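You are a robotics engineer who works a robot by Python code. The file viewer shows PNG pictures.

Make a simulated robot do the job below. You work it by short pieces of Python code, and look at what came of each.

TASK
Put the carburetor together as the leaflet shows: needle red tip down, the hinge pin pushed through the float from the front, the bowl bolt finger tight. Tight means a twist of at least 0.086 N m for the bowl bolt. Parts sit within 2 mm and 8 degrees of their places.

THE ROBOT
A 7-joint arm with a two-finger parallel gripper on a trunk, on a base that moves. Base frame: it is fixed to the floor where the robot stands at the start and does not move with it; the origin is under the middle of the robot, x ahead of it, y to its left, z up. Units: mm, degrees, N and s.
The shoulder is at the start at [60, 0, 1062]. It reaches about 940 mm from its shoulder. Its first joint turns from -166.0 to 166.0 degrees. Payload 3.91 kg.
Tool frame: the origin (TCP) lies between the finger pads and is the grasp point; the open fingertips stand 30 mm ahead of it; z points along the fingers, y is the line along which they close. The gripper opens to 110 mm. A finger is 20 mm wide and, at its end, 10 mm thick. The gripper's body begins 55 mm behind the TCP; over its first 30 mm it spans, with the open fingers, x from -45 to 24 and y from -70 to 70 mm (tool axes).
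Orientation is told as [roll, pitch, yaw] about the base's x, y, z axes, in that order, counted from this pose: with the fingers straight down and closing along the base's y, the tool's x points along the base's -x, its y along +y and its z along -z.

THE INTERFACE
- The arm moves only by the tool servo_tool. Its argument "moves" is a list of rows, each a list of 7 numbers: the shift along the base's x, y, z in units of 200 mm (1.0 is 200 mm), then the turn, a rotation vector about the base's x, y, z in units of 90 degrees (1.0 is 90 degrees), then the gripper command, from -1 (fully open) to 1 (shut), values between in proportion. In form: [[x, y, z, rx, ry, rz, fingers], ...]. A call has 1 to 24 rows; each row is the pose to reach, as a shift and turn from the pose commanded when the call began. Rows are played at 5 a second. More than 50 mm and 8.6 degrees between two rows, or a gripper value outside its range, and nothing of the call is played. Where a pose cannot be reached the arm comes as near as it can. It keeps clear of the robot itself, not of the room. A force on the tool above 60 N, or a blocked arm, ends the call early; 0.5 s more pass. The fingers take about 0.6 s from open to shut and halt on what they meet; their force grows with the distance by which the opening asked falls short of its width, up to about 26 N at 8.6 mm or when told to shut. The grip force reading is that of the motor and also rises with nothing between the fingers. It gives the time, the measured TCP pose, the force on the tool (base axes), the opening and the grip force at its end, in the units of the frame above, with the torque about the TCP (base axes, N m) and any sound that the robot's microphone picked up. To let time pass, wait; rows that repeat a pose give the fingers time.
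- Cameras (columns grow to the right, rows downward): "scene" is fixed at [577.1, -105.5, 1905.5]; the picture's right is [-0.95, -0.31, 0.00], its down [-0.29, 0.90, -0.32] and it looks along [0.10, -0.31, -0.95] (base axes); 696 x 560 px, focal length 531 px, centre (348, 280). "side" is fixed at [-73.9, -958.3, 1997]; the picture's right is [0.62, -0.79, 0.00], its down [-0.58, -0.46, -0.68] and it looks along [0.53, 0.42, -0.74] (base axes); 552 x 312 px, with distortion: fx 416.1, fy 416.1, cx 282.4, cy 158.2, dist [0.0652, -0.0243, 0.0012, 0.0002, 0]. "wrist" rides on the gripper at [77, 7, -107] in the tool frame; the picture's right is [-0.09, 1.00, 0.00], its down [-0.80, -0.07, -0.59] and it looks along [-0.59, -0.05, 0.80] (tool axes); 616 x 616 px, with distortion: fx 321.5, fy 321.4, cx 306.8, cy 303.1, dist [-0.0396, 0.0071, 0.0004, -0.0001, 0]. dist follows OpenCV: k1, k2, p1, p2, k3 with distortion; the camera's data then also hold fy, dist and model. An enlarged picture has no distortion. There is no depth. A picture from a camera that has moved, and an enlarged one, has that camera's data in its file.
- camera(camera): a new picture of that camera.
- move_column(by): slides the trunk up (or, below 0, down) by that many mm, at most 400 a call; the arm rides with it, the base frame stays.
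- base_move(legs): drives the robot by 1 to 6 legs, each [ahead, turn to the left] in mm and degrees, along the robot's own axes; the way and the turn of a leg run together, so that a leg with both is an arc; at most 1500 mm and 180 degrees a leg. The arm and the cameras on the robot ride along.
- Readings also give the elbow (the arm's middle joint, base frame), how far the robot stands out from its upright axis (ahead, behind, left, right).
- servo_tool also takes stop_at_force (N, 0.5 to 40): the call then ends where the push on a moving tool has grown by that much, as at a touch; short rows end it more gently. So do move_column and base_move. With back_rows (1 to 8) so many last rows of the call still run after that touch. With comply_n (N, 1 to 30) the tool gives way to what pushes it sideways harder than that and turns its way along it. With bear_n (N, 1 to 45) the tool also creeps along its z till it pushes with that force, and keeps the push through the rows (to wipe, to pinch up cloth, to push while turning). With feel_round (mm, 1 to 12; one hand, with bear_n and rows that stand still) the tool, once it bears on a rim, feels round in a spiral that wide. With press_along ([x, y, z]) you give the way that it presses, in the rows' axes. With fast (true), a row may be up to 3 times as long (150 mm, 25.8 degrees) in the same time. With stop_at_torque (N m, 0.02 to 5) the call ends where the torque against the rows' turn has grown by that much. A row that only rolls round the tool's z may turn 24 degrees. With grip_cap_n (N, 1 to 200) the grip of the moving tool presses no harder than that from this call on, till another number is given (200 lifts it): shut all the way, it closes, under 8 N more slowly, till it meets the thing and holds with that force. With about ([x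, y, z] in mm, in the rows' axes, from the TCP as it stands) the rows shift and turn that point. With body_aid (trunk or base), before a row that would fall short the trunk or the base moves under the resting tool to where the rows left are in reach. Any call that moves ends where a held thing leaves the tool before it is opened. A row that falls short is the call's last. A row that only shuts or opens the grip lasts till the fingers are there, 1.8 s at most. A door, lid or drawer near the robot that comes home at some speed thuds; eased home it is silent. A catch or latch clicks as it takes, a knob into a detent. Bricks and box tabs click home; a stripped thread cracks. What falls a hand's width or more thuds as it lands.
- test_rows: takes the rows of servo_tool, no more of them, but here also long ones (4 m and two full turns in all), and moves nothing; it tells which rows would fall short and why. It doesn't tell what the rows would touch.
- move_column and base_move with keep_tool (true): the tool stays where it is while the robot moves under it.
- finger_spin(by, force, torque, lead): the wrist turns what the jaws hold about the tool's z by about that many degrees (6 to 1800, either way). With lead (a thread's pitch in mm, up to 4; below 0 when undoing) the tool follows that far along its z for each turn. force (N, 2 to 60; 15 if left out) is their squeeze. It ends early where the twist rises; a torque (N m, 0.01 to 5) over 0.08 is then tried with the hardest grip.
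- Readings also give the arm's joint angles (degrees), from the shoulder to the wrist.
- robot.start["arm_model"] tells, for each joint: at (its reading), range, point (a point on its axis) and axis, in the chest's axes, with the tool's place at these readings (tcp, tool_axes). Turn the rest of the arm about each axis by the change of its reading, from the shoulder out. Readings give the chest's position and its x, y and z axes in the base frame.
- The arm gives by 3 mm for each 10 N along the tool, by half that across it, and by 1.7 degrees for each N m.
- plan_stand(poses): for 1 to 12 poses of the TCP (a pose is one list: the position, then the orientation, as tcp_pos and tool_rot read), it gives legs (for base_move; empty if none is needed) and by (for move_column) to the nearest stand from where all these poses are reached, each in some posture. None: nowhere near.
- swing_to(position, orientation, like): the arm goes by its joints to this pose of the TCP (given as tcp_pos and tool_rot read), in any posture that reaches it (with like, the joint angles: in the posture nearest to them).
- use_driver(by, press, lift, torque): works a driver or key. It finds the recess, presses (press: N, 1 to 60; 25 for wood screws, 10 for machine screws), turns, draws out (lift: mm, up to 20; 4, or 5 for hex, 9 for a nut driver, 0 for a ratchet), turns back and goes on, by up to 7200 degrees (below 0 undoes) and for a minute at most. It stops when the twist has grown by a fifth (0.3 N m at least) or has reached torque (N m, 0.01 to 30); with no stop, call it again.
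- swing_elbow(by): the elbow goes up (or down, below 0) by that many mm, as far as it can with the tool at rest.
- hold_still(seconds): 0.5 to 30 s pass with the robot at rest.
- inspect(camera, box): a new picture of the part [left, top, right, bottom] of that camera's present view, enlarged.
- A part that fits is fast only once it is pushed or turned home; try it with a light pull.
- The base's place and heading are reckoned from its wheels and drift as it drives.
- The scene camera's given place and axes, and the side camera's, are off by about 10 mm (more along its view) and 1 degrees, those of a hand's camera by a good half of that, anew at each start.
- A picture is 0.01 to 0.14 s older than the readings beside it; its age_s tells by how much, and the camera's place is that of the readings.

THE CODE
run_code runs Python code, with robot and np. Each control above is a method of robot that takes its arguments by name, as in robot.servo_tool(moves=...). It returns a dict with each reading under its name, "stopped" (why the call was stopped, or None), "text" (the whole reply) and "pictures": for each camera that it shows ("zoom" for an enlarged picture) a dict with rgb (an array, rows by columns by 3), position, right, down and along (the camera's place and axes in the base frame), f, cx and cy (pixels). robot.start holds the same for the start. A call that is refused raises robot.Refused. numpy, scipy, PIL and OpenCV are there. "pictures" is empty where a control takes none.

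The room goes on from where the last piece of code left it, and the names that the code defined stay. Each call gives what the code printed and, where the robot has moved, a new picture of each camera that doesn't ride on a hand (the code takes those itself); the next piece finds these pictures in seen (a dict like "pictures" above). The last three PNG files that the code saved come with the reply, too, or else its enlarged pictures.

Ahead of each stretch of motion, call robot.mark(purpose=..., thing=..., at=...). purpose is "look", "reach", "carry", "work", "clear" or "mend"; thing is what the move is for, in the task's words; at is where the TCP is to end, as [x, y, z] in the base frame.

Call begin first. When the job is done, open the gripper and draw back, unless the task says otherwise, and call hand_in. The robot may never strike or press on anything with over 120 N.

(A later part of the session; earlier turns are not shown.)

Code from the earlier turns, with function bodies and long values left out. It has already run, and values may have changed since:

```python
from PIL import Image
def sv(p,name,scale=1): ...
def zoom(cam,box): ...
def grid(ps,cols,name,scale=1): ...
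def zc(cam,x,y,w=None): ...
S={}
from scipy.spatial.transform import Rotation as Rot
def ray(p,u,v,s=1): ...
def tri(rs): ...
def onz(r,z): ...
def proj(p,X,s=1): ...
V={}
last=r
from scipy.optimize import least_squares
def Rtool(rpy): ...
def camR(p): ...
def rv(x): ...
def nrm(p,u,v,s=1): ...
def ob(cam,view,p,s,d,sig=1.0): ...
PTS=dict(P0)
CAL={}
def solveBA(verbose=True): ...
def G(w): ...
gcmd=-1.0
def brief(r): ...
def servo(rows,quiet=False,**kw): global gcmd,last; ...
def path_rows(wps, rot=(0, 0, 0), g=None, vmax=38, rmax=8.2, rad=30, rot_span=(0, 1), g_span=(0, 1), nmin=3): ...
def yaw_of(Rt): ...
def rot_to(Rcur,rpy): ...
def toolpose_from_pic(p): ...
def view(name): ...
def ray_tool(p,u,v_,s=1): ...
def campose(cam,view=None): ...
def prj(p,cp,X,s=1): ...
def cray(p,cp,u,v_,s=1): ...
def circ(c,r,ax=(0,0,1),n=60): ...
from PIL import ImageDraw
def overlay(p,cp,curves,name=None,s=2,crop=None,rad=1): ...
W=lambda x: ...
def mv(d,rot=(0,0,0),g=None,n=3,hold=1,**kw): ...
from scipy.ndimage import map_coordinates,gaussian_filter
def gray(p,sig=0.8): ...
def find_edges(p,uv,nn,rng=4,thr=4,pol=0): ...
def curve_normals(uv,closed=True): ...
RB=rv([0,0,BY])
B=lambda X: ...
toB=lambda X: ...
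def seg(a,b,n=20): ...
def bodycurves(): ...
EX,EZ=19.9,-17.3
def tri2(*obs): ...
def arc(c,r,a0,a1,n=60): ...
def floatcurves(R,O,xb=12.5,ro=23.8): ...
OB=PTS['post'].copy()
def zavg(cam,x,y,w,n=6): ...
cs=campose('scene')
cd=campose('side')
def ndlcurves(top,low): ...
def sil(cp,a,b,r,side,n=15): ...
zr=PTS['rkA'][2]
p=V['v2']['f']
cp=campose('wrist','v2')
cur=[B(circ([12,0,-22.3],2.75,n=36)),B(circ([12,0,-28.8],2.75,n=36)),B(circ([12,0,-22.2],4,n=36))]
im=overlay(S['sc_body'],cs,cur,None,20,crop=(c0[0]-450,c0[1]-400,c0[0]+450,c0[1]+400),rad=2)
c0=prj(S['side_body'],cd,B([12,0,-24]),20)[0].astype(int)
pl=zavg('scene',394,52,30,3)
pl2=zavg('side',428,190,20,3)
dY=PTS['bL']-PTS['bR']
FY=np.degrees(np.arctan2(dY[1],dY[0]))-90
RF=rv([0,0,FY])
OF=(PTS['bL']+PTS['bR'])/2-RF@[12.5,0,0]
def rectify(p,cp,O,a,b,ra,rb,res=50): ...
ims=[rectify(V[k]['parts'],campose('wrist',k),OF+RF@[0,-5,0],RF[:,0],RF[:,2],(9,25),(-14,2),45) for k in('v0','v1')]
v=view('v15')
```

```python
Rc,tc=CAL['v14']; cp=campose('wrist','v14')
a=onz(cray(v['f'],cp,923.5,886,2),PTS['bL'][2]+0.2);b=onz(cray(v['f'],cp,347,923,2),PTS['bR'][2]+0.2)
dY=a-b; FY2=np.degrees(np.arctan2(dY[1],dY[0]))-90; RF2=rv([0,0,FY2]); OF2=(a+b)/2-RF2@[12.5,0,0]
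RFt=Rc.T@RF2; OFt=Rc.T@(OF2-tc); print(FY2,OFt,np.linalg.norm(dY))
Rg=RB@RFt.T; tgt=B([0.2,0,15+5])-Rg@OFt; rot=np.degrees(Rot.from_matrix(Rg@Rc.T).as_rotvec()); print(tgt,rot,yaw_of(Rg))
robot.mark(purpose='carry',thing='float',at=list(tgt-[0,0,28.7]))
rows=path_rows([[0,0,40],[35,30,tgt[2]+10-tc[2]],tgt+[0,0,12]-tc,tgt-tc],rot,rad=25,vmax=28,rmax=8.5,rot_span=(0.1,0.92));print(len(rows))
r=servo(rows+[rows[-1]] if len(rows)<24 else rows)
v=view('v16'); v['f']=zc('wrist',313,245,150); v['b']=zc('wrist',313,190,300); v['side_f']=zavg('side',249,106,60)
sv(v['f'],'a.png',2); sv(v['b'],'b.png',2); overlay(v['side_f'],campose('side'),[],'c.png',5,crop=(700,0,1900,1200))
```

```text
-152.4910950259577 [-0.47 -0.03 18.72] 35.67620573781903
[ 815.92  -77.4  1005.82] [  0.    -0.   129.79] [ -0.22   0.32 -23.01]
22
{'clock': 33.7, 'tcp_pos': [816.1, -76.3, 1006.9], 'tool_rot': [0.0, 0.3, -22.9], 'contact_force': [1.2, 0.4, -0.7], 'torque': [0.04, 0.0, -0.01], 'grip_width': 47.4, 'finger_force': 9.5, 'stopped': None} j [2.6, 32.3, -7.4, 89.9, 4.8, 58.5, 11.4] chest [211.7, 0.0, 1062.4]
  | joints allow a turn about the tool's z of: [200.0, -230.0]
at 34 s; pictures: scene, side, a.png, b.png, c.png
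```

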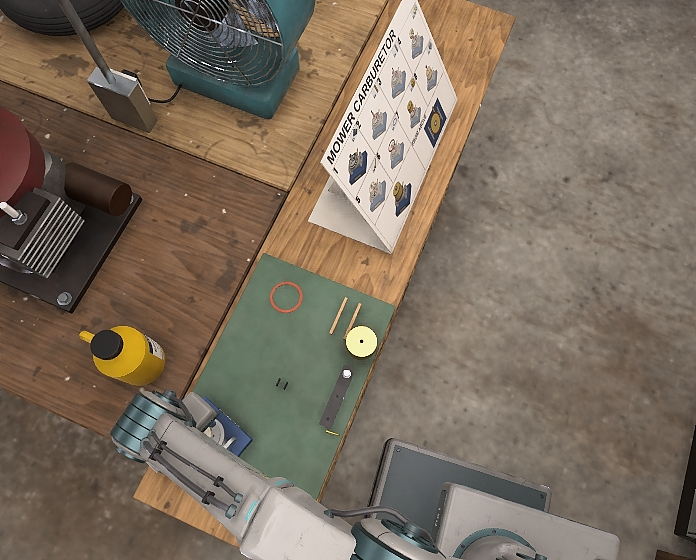

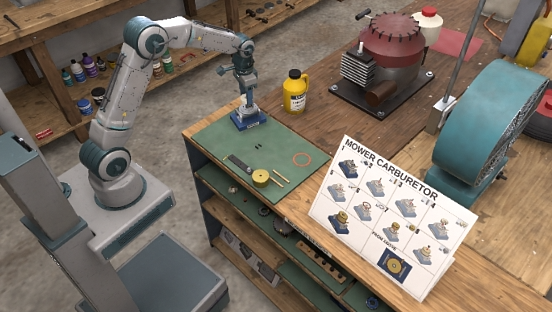

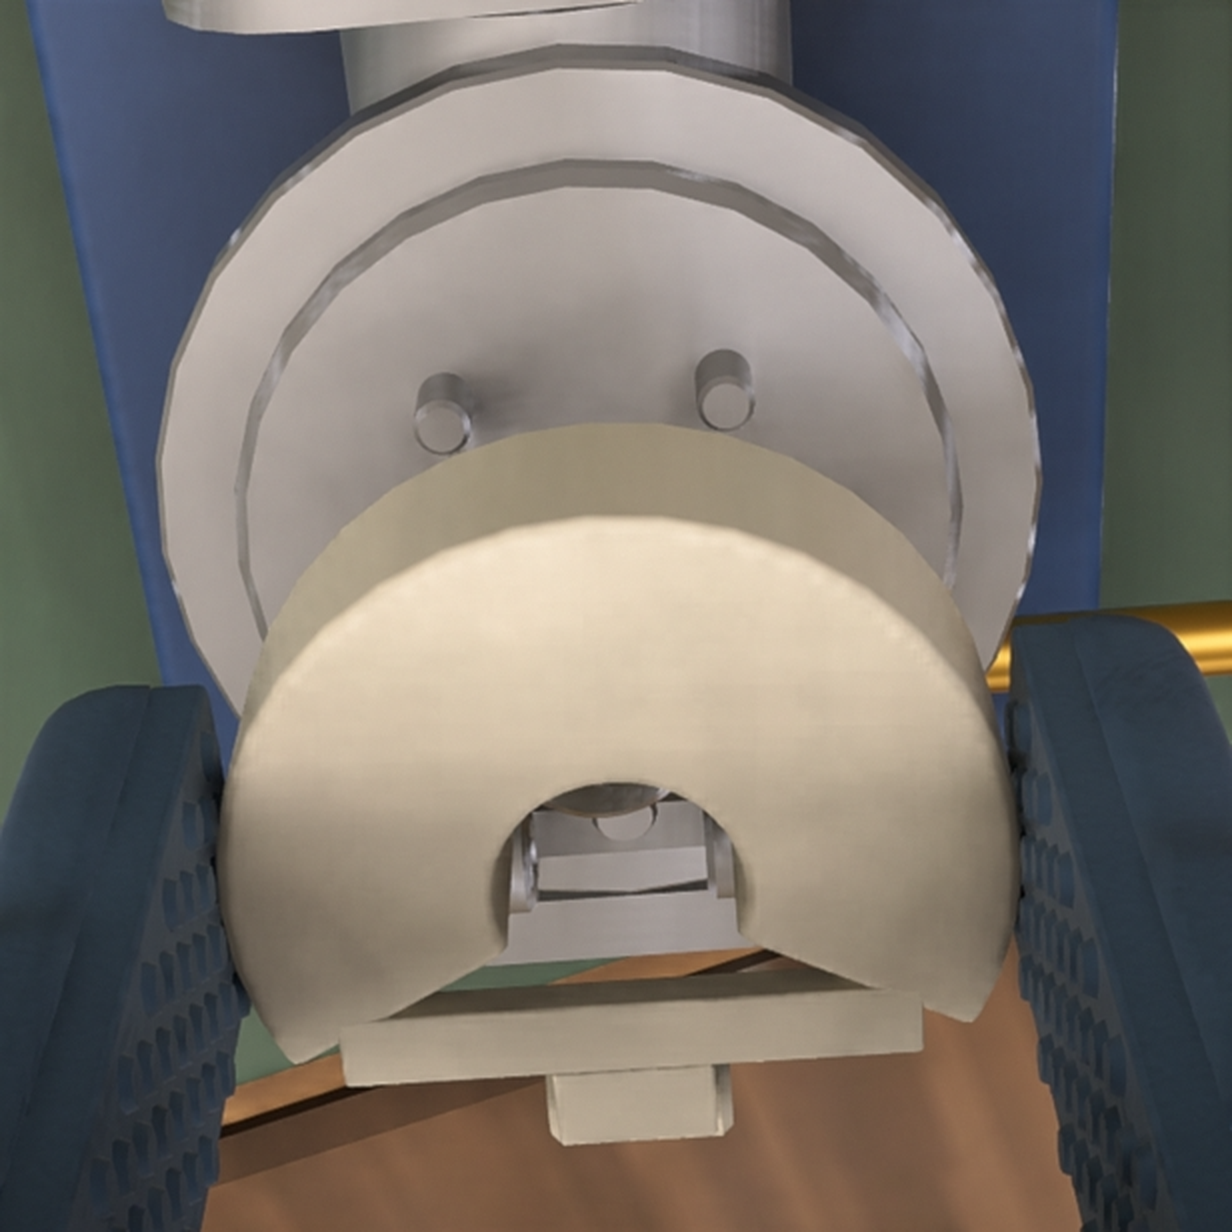

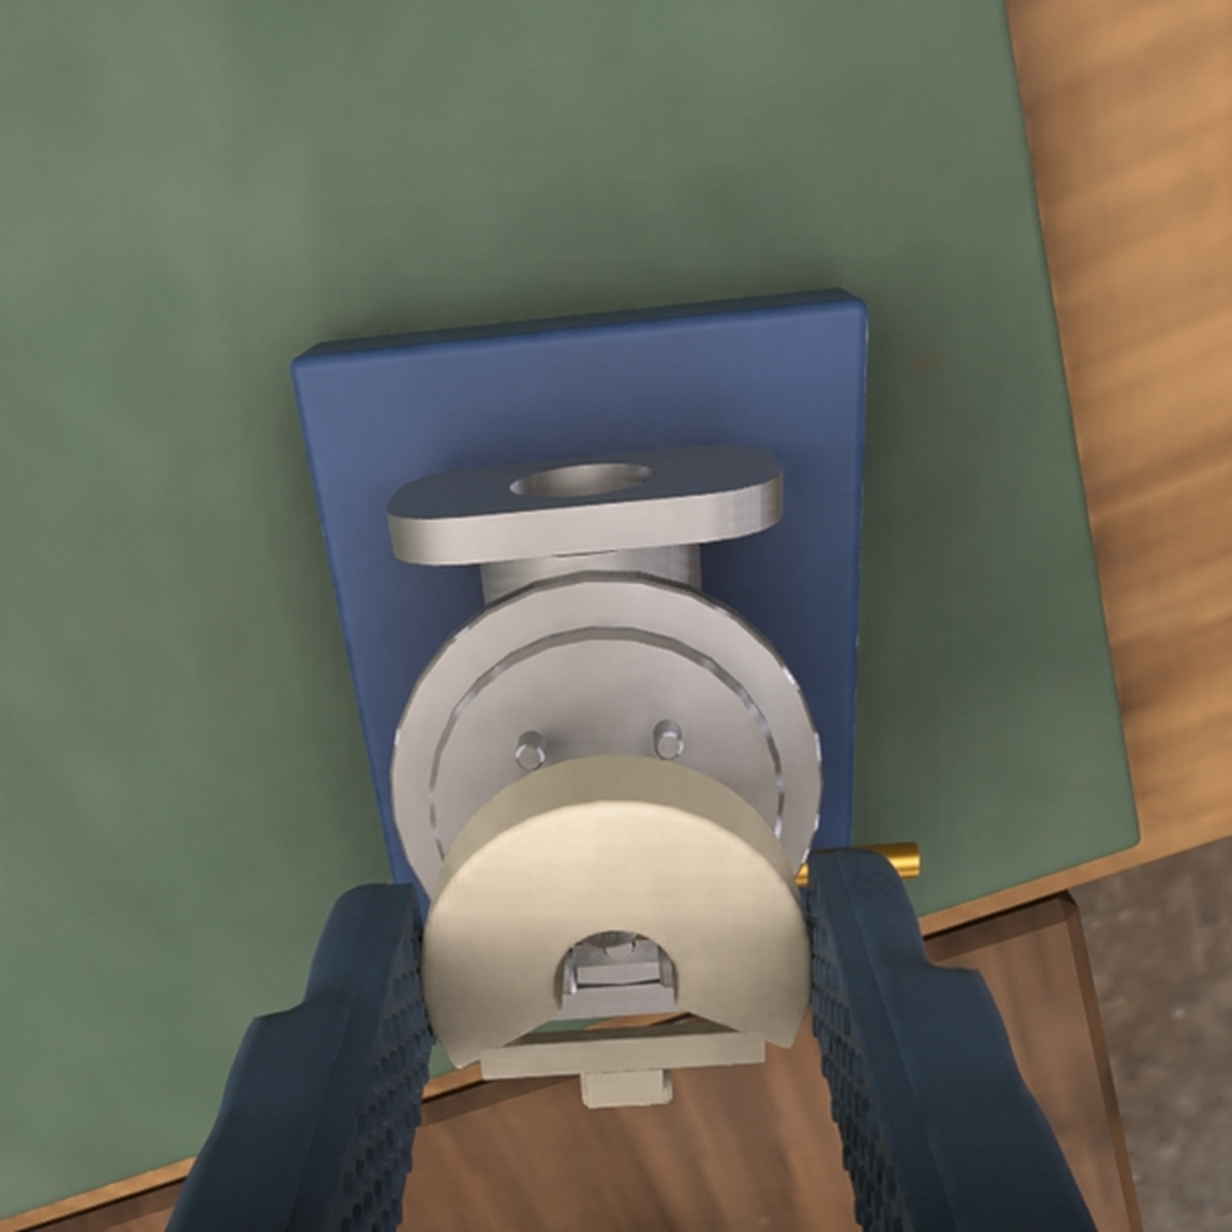

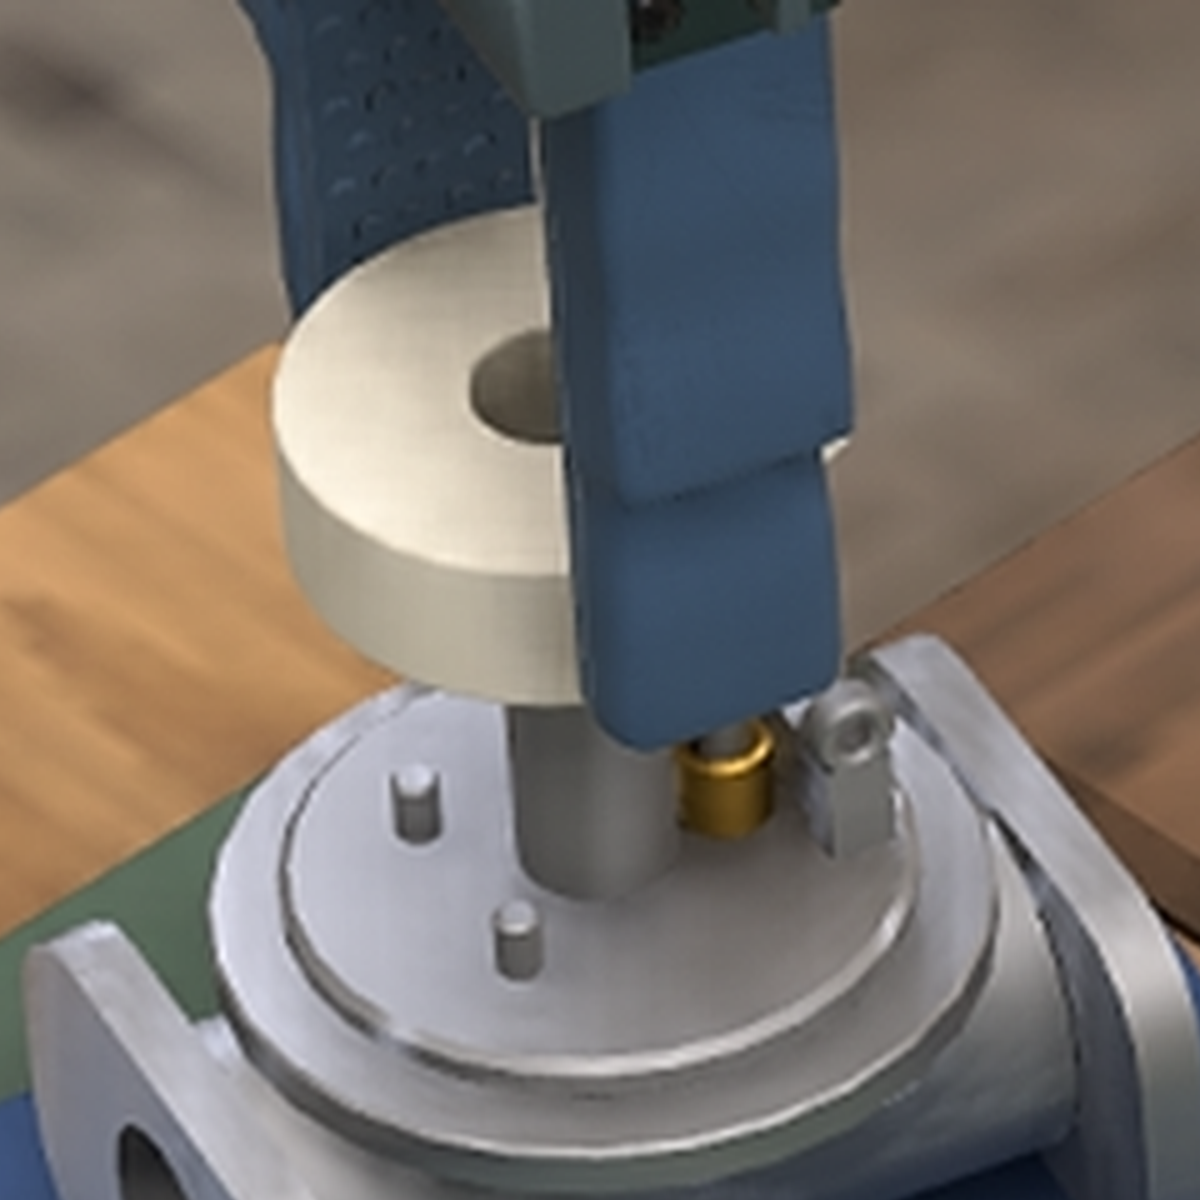

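```python
def poly(r,z,N=28,ph=0,a0=0,a1=360,step=1.5):
    t=np.arange(a0,a1,step); loc=((t-ph)%(360/N))-180/N
    rr=r*np.cos(np.pi/N)/np.cos(np.radians(loc)); t=np.radians(t)
    return np.c_[rr*np.cos(t),rr*np.sin(t),z+0*t]
def edge_pts(p,cp,X,Xout,rng,pol,thr=5):
    uv=prj(p,cp,X); t=prj(p,cp,X+0.1*np.cross([0,0,1],Xout))-uv; n=np.c_[t[:,1],-t[:,0]]; n/=np.linalg.norm(n,axis=1)[:,None]
    o=prj(p,cp,X+0.1*Xout)-uv; n*=np.sign((n*o).sum(1))[:,None]
    e,ok=find_edges(p,uv,n,rng,thr,pol); return e,n,ok
ob('wrist','v16',v['f'],2,{'stud1':(442,429),'stud2':(726,406)},0.8)
ob('wrist','v16',v['b'],2,{'baseFL':(296,367),'baseBL':(863,306)},2)
C=solveBA(False);OB=PTS['post'].copy();print(C['v16'][1])
for nm,p,cp in [('v16',v['f'],campose('wrist','v16')),('v11',V['v11']['b'],campose('wrist','v11')),('v4',V['v4']['b'],campose('wrist','v4')),('v1',V['v1']['body'],campose('wrist','v1')),('sc',S['sc_body'],campose('scene')),('v12',V['v12']['b'],campose('wrist','v12'))]:
  for r0,z0 in[(32.9,-31.8),(26.1,-28.8)]:
    X=poly(r0,z0,2800,0,70,290,1);e,n,ok=edge_pts(p,cp,B(X),(X*[1,1,0]/r0)@RB.T,3,-1)
    Q=np.array([toB(onz(cray(p,cp,*q),OB[2]+z0)) for q in e[ok]]); t=np.arctan2(Q[:,1],Q[:,0]); rr=np.hypot(Q[:,0],Q[:,1])
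    s=least_squares(lambda x:x[0]+x[1]*np.cos(t)+x[2]*np.sin(t)-rr,[r0,0,0],loss='cauchy',f_scale=0.15); res=np.clip(-s.fun,-.3,.3)
    amp=[abs(np.mean(res*np.exp(-1j*N*t))) for N in range(16,50)];N=16+int(np.argmax(amp))
    print(nm,s.x,ok.sum(),N,round(np.degrees(-np.angle(np.mean(res*np.exp(-1j*N*t))))/N,1),round(np.median(abs(res)),3))
```

```text
[ 816.07  -76.32 1006.74]
v16 [32.75 -0.64  0.04] 133 33 -1.1 0.071
v16 [26.1  -0.33  0.03] 173 28 -0.7 0.037
v11 [32.71 -0.55  0.08] 214 29 -5.6 0.071
v11 [25.98 -0.35  0.05] 220 28 -0.4 0.04
v4 [32.67 -0.69 -0.16] 185 28 0.7 0.057
v4 [26.02 -0.38 -0.09] 206 29 -5.4 0.035
v1 [32.77 -1.18 -0.54] 88 29 -5.5 0.062
v1 [26.01 -0.57 -0.25] 151 28 0.6 0.032
sc [32.89 -0.44 -0.21] 213 28 0.2 0.058
sc [26.08 -0.27 -0.07] 217 28 0.0 0.043
v12 [32.54 -0.66  0.08] 215 28 -0.4 0.066
v12 [25.88 -0.42  0.04] 214 28 0.1 0.044
at 34 s; pictures: none, as the robot has not moved
```

```python
RIMS=[(26.22,-29.75),(33.1,-33.4)]
def locate(name,pics,a=(70,290),rims=RIMS,guess=None,show=None,extra=None):
    R0_,t0=toolpose_from_pic(V[name]['full'])
    x=np.zeros(6)
    if guess is not None: x[:3]=guess-t0
    def cpx(x):
        Rt=rv(x[3:])@R0_; return Rt@CAL['HE'][0],t0+x[:3]+Rt@CAL['HE'][1]
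    for mm in (2.5,1.2,0.5,0.35,0.35):
        D=[]
        for p in pics:
            for r_,z_ in rims:
                X=np.concatenate([poly(r_,z_,28,0,a[i],a[i+1]) for i in range(0,len(a),2)]); cp=cpx(x)
                e,n,ok=edge_pts(p,cp,B(X),(X*[1,1,0]/r_)@RB.T,max(2,mm*p['f']/190),-1); D.append((p,B(X)[ok],e[ok],n[ok]))
        def f(x):
            cp=cpx(x); res=np.concatenate([((prj(p,cp,X)-e)*n).sum(1)*190/p['f']/0.08 for p,X,e,n in D])
            k=max(mm/0.3,1); res=np.sign(res)*k*np.sqrt(np.log1p((res/k)**2))
            return np.r_[res*0.5,x/np.array([0.8,0.8,0.8,0.05,0.05,0.07])]
        s=least_squares(f,x);x=s.x
    Rt=rv(x[3:])@R0_;t=t0+x[:3]
    print(name,'t',t,'corr',x,'n',len(s.fun),'med',np.median(abs(s.fun[:-6]))*0.16)
    if show: overlay(pics[0],cpx(x),[B(poly(r_,z_)) for r_,z_ in rims],show,1.6)
    return Rt,t
for k in ['v4','v11','v12','v16']:
    Rt,t=locate(k,[V[k]['f'],V[k]['b']],a=(90,270)); print('  BA',CAL[k][1])
Rc,tc=Rt,t
print('float centre',toB(W(OFt)),'barrel',toB(W(OFt+RFt@[20,0,-8.6])))
overlay(v['side_f'],campose('side'),floatcurves(Rc@RFt,W(OFt)),'a.png',5,crop=(700,0,1900,1000))
```

```text
v4 t [ 817.63  -79.28 1020.31] corr [-0.35 -0.15 -0.28  0.    0.01  0.  ] n 282 med 0.004288490139425422
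  BA [ 817.58  -79.25 1020.49]
v11 t [ 832.52  -85.3  1001.2 ] corr [ 0.28 -0.44 -0.69 -0.   -0.    0.  ] n 282 med 0.0006428354343960022
  BA [ 832.48  -85.27 1001.38]
v12 t [833.9  -84.7  985.33] corr [-0.27  0.58  0.4   0.   -0.   -0.  ] n 250 med 0.001380817100984925
  BA [833.99 -84.79 984.92]
v16 t [ 816.3   -76.41 1006.1 ] corr [ 0.2   0.51 -0.88  0.01 -0.01  0.  ] n 426 med 0.021947736081228717
  BA [ 816.07  -76.32 1006.74]
float centre [ 0.18  1.18 20.23] barrel [20.2   1.22 11.66]
at 34 s; pictures: a.png
```

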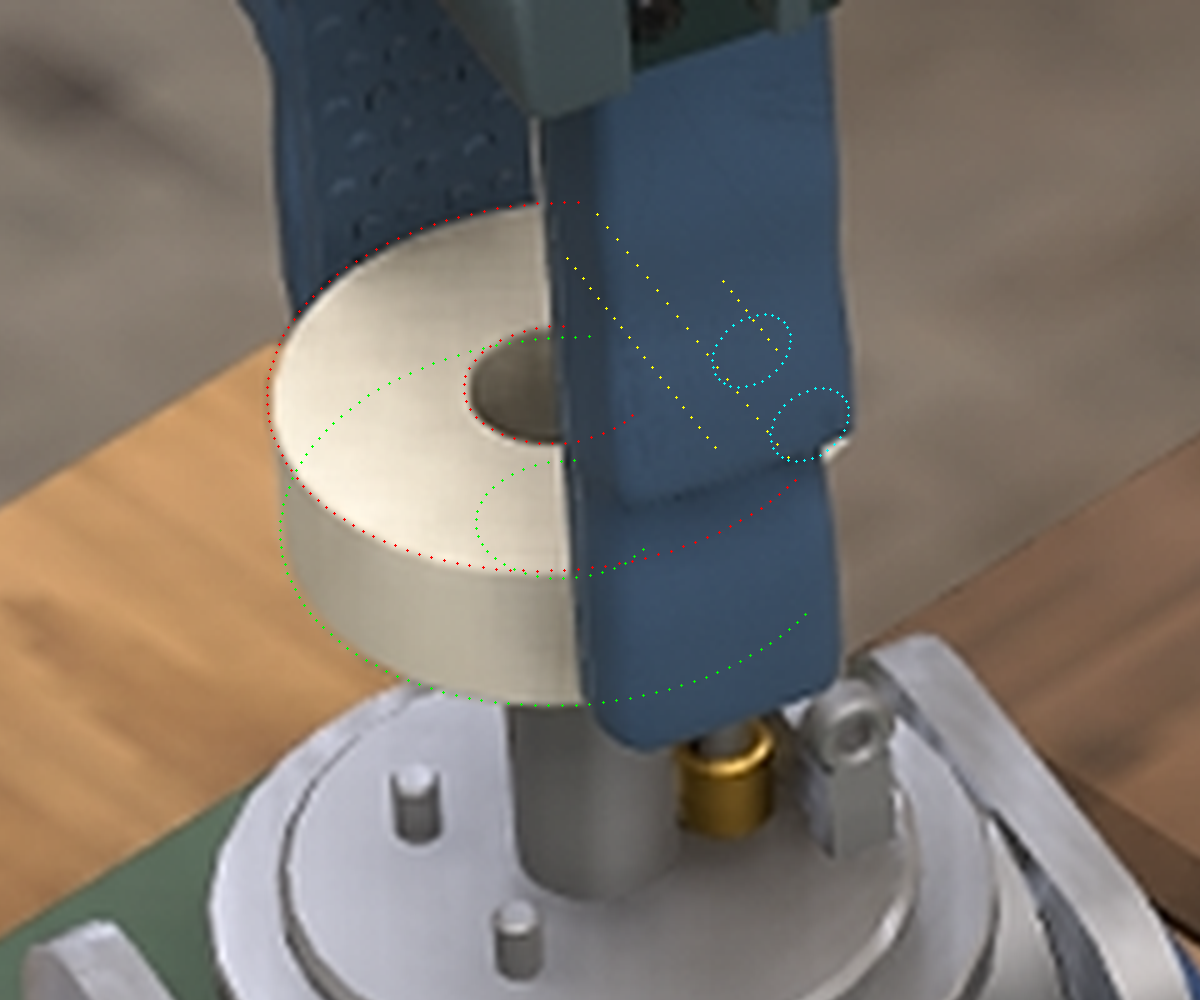

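```python
CMD=np.array([815.7,-76.5,1006.4]); ERR=[]
def servo(rows,quiet=False,**kw):
    global last,gcmd,CMD
    r=robot.servo_tool(moves=[[float(a) for a in q] for q in rows],**kw); last=r; gcmd=rows[-1][6]
    CMD=CMD+np.array(rows[-1][:3])*200 if not r['stopped'] else np.array(r['tcp_pos'],float)
    if not quiet: brief(r)
    return r
def find_edges(p,uv,nn,rng=4,thr=4,pol=0):
    g=gray(p);H,Wd=g.shape[:2];s=np.arange(-rng-1,rng+1.01,0.25)
    X=uv[:,0,None]+nn[:,0,None]*s-0.5;Y=uv[:,1,None]+nn[:,1,None]*s-0.5
    prof=np.stack([map_coordinates(g[...,k],[Y,X],order=1,mode='nearest') for k in range(3)],-1)
    dv=(prof[:,4:]-prof[:,:-4]); sc=s[2:-2]
    d=np.linalg.norm(dv,axis=2)/np.sqrt(3) if pol==0 else pol*dv.mean(2)
    d=gaussian_filter(d,(0,1.5))
    i=d.argmax(1); ok=(i>1)&(i<len(sc)-2)&(d.max(1)>thr)&(uv[:,0]>rng+2)&(uv[:,0]<Wd-rng-2)&(uv[:,1]>rng+2)&(uv[:,1]<H-rng-2)
    j=np.clip(i,1,len(sc)-2);k=np.arange(len(j));a,b,c=d[k,j-1],d[k,j],d[k,j+1]
    sub=np.clip(0.5*(a-c)/np.minimum(a-2*b+c,-1e-9),-1,1)*0.25
    return uv+nn*(sc[j]+sub)[:,None],ok
c=RB@np.array([0.5,-0.9,0])
rows=[[c[0]/200,c[1]/200,-dz/200,0,0,0,1] for dz in (2.5,7,12,17,21,24,26,27.5,28.5,29.3)]
r=servo(rows,stop_at_force=4)
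v=view('v17'); v['f']=zc('wrist',313,255,150); v['b']=zc('wrist',313,230,220); v['side_f']=zavg('side',249,106,60,3)
Rc,tc=locate('v17',[v['f'],v['b']],a=(110,250));print('err',tc-CMD)
print('float centre',toB(W(OFt)),'barrel',toB(W(OFt+RFt@[20,0,-8.6])))
sv(v['f'],'a.png',2); overlay(v['side_f'],campose('side'),[],'c.png',5,crop=(700,200,1900,1200))
```

```text
{'clock': 35.0, 'tcp_pos': [815.8, -76.9, 1000.9], 'tool_rot': [0.0, 0.4, -23.1], 'contact_force': [-0.1, -0.6, -0.4], 'torque': [-0.01, -0.03, -0.01], 'grip_width': 47.4, 'finger_force': 9.6, 'stopped': "stopped in row 4: the force on the tool changed by as much as was asked; the commanded pose now lies on the row's line, as far along as the tool got"} j [2.7, 32.5, -7.4, 90.4, 4.8, 57.7, 11.3] chest [211.8, 0.0, 1062.4]
  | joints allow a turn about the tool's z of: [200.0, -230.0]
  | stopped in row 4: the force on the tool changed by as much as was asked; the commanded pose now lies on the row's line, as far along as the tool got
v17 t [ 815.46  -77.89 1001.31] corr [ 0.09 -0.22  0.06 -0.    0.   -0.  ] n 317 med 0.013225610984834341
err [-0.34 -0.99  0.41]
float centre [-0.04 -0.5  15.45] barrel [19.96 -0.49  6.85]
at 35 s; pictures: scene, side, a.png, c.png
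```

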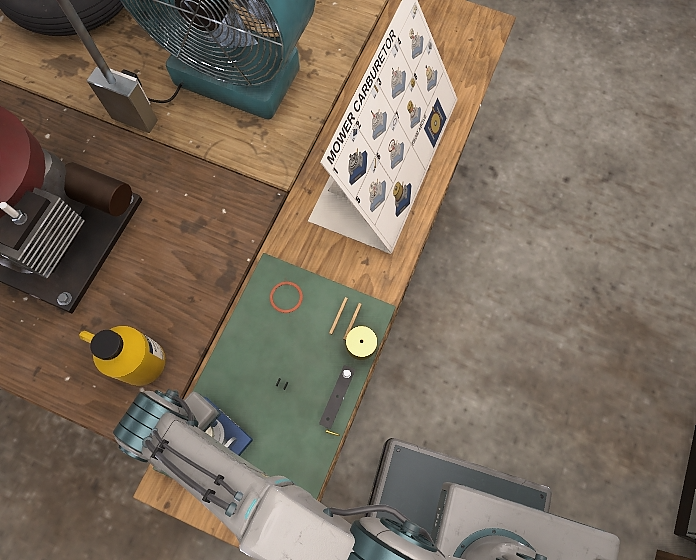

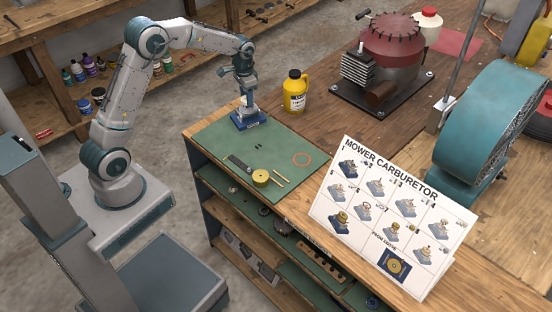

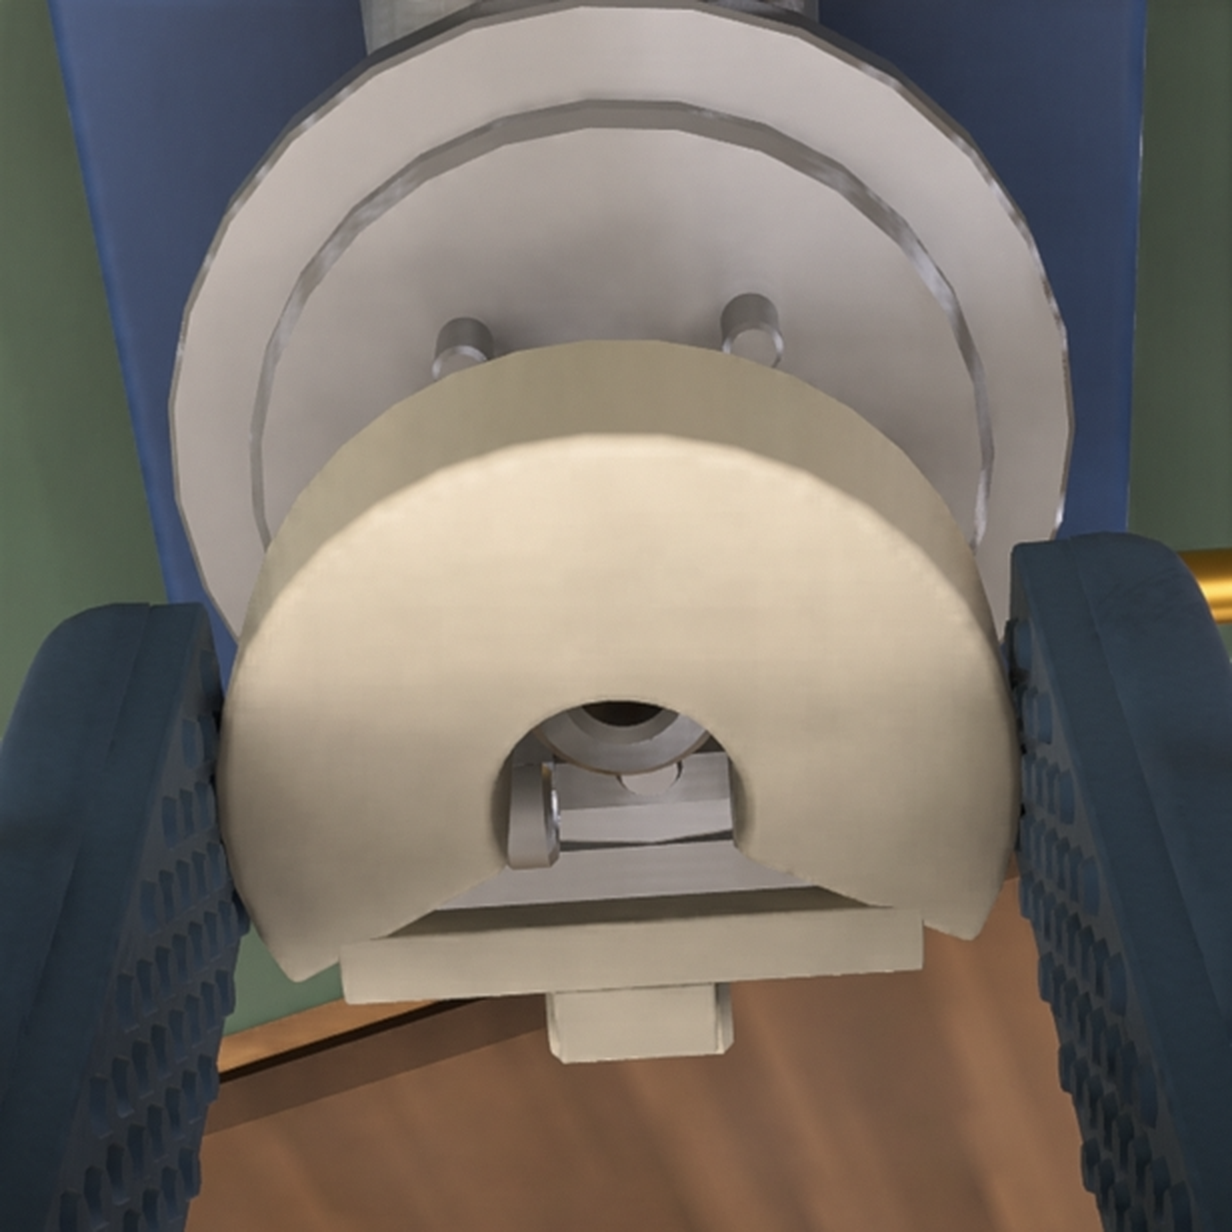

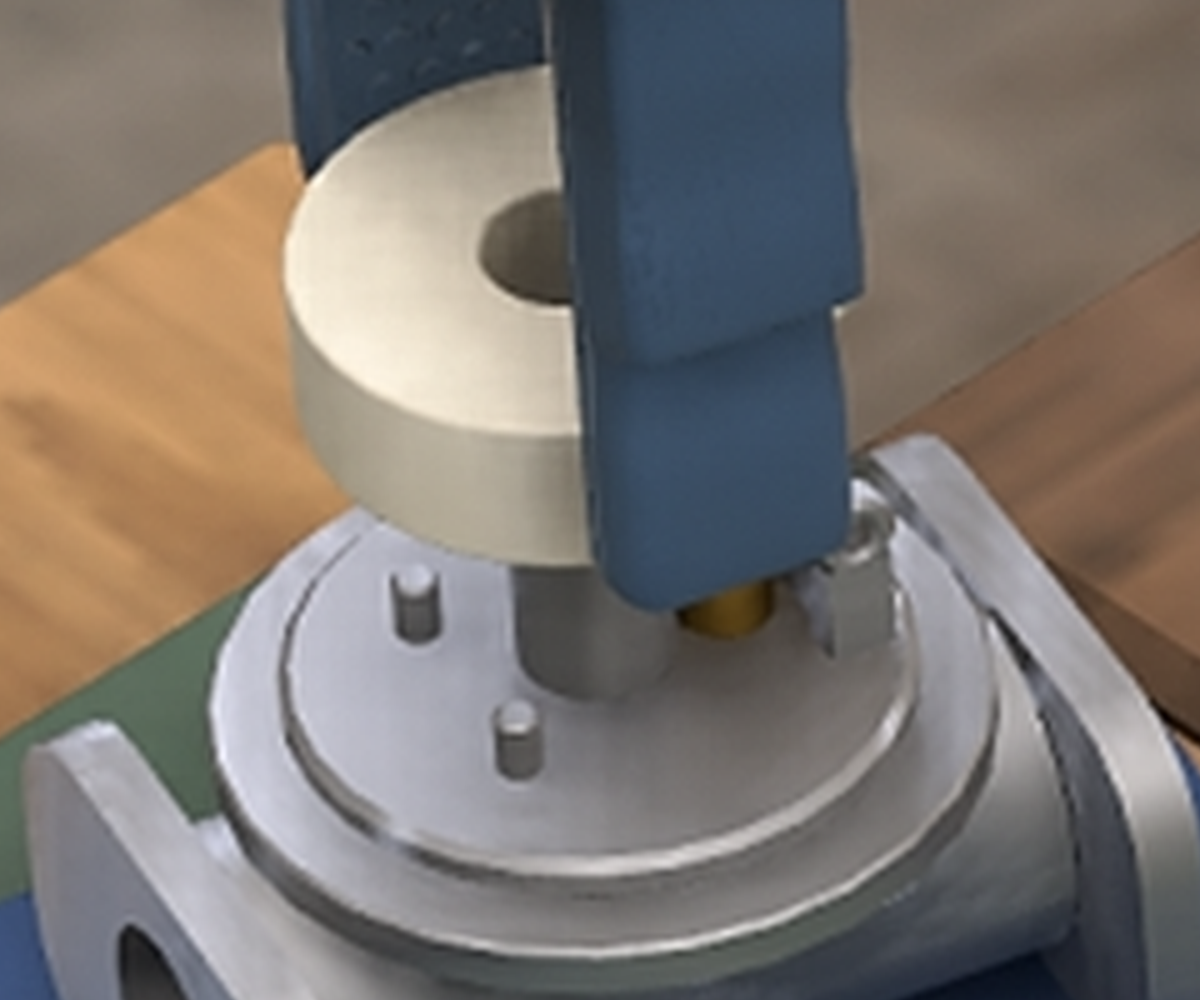

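```python
r=servo([[0,0,0,0,0,0,1]]*2,bear_n=4,feel_round=1.5,grip_cap_n=16)
v=view('v18'); v['f']=zc('wrist',313,255,150); v['b']=zc('wrist',313,230,220); v['side_f']=zavg('side',249,106,60,3)
Rc,tc=locate('v18',[v['f'],v['b']],a=(110,250))
print('float centre',toB(W(OFt)),'barrel',toB(W(OFt+RFt@[20,0,-8.6])))
sv(v['f'],'a.png',2); overlay(v['side_f'],campose('side'),[],'c.png',5,crop=(700,200,1900,1200))
```

```text
{'clock': 55.4, 'tcp_pos': [814.8, -77.6, 977.8], 'tool_rot': [-0.3, 0.2, -20.9], 'contact_force': [1.1, 1.4, 2.4], 'torque': [0.06, -0.04, -0.05], 'grip_width': 46.9, 'finger_force': 15.2, 'stopped': None} j [3.1, 34.1, -6.7, 91.8, 4.5, 54.7, 9.5] chest [211.5, 0.2, 1062.4]
  | mean force: [-0.16, 0.51, 3.13]
  | joints allow a turn about the tool's z of: [200.0, -230.0]
  | the tool went since the first touch: [-0.7, 0.7, -0.1]
v18 t [814.52 -76.95 977.91] corr [ 0.47  1.27 -0.13  0.   -0.    0.  ] n 252 med 0.01846107268494015
float centre [-1.22 -0.06 -7.95] barrel [ 18.79   0.63 -16.49]
at 55 s; pictures: scene, side, a.png, c.png
```

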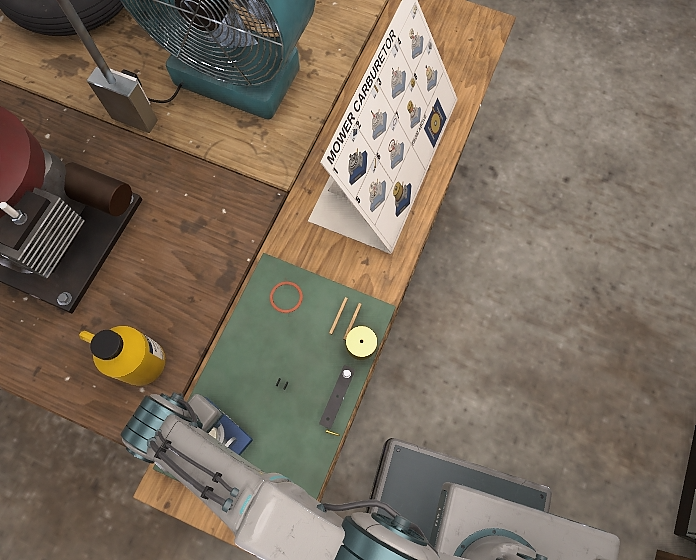

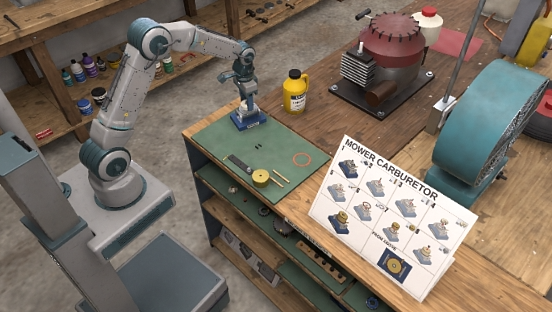

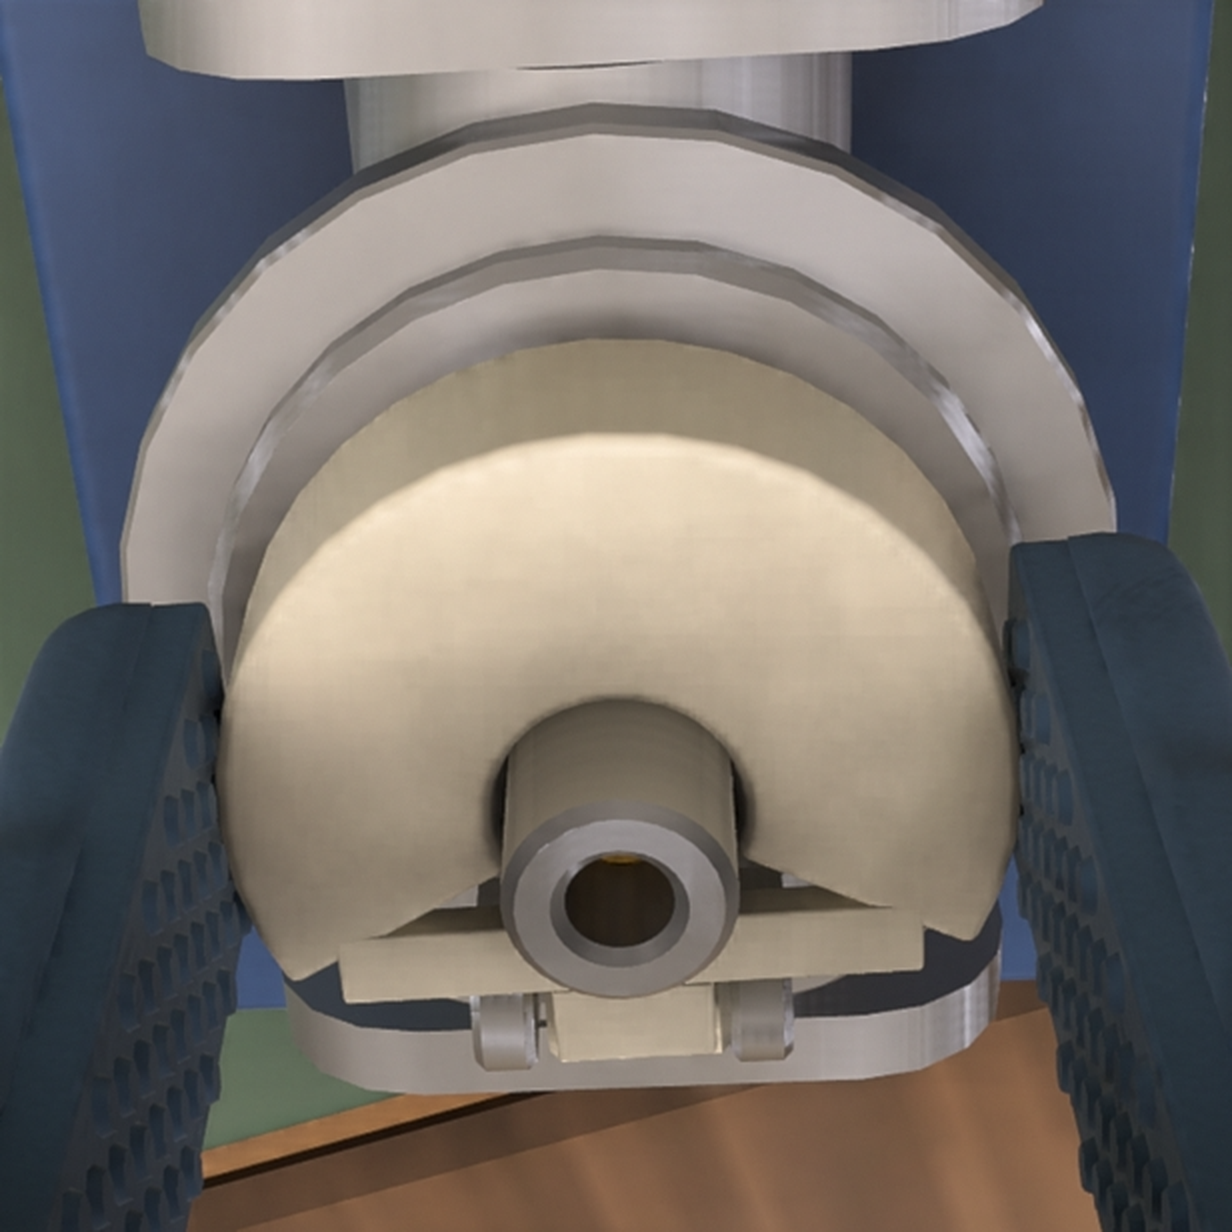

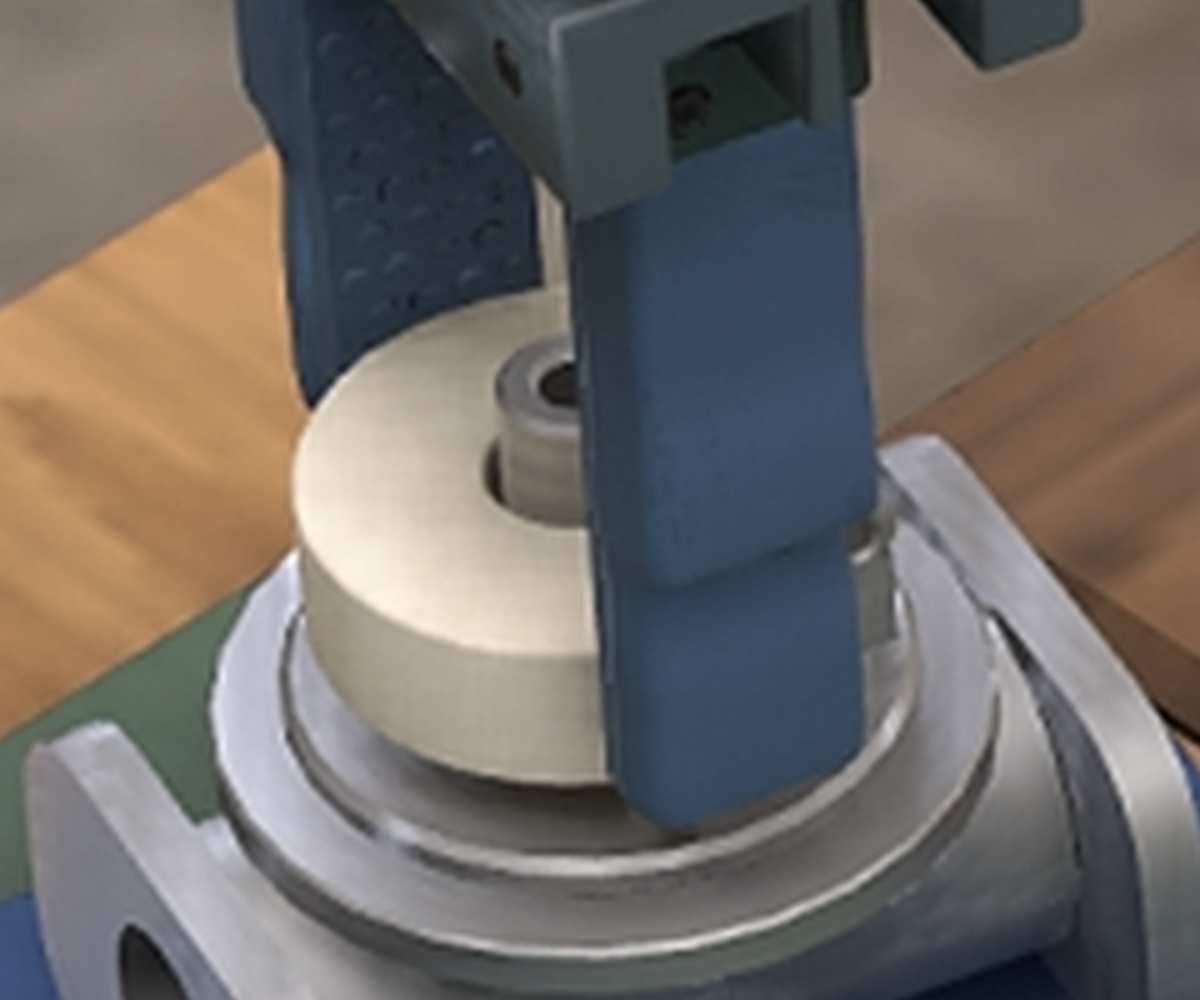

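```python
cp=(Rc@CAL['HE'][0],tc+Rc@CAL['HE'][1])
cur=floatcurves(Rc@RFt,W(OFt))+[B(np.r_[circ([0,0,0],6.05),circ([0,0,0],4)]),B(np.concatenate([circ([EX,y,EZ],3.6,(0,1,0),40) for y in(-10,-7,7,10)])),B(np.concatenate([poly(*q) for q in RIMS]))]
overlay(v['f'],cp,cur,'a.png',2)
overlay(v['side_f'],campose('side'),cur[:2],'c.png',7,crop=(1250,550,2350,1500))
```

```text
at 55 s; pictures: a.png, c.png
```

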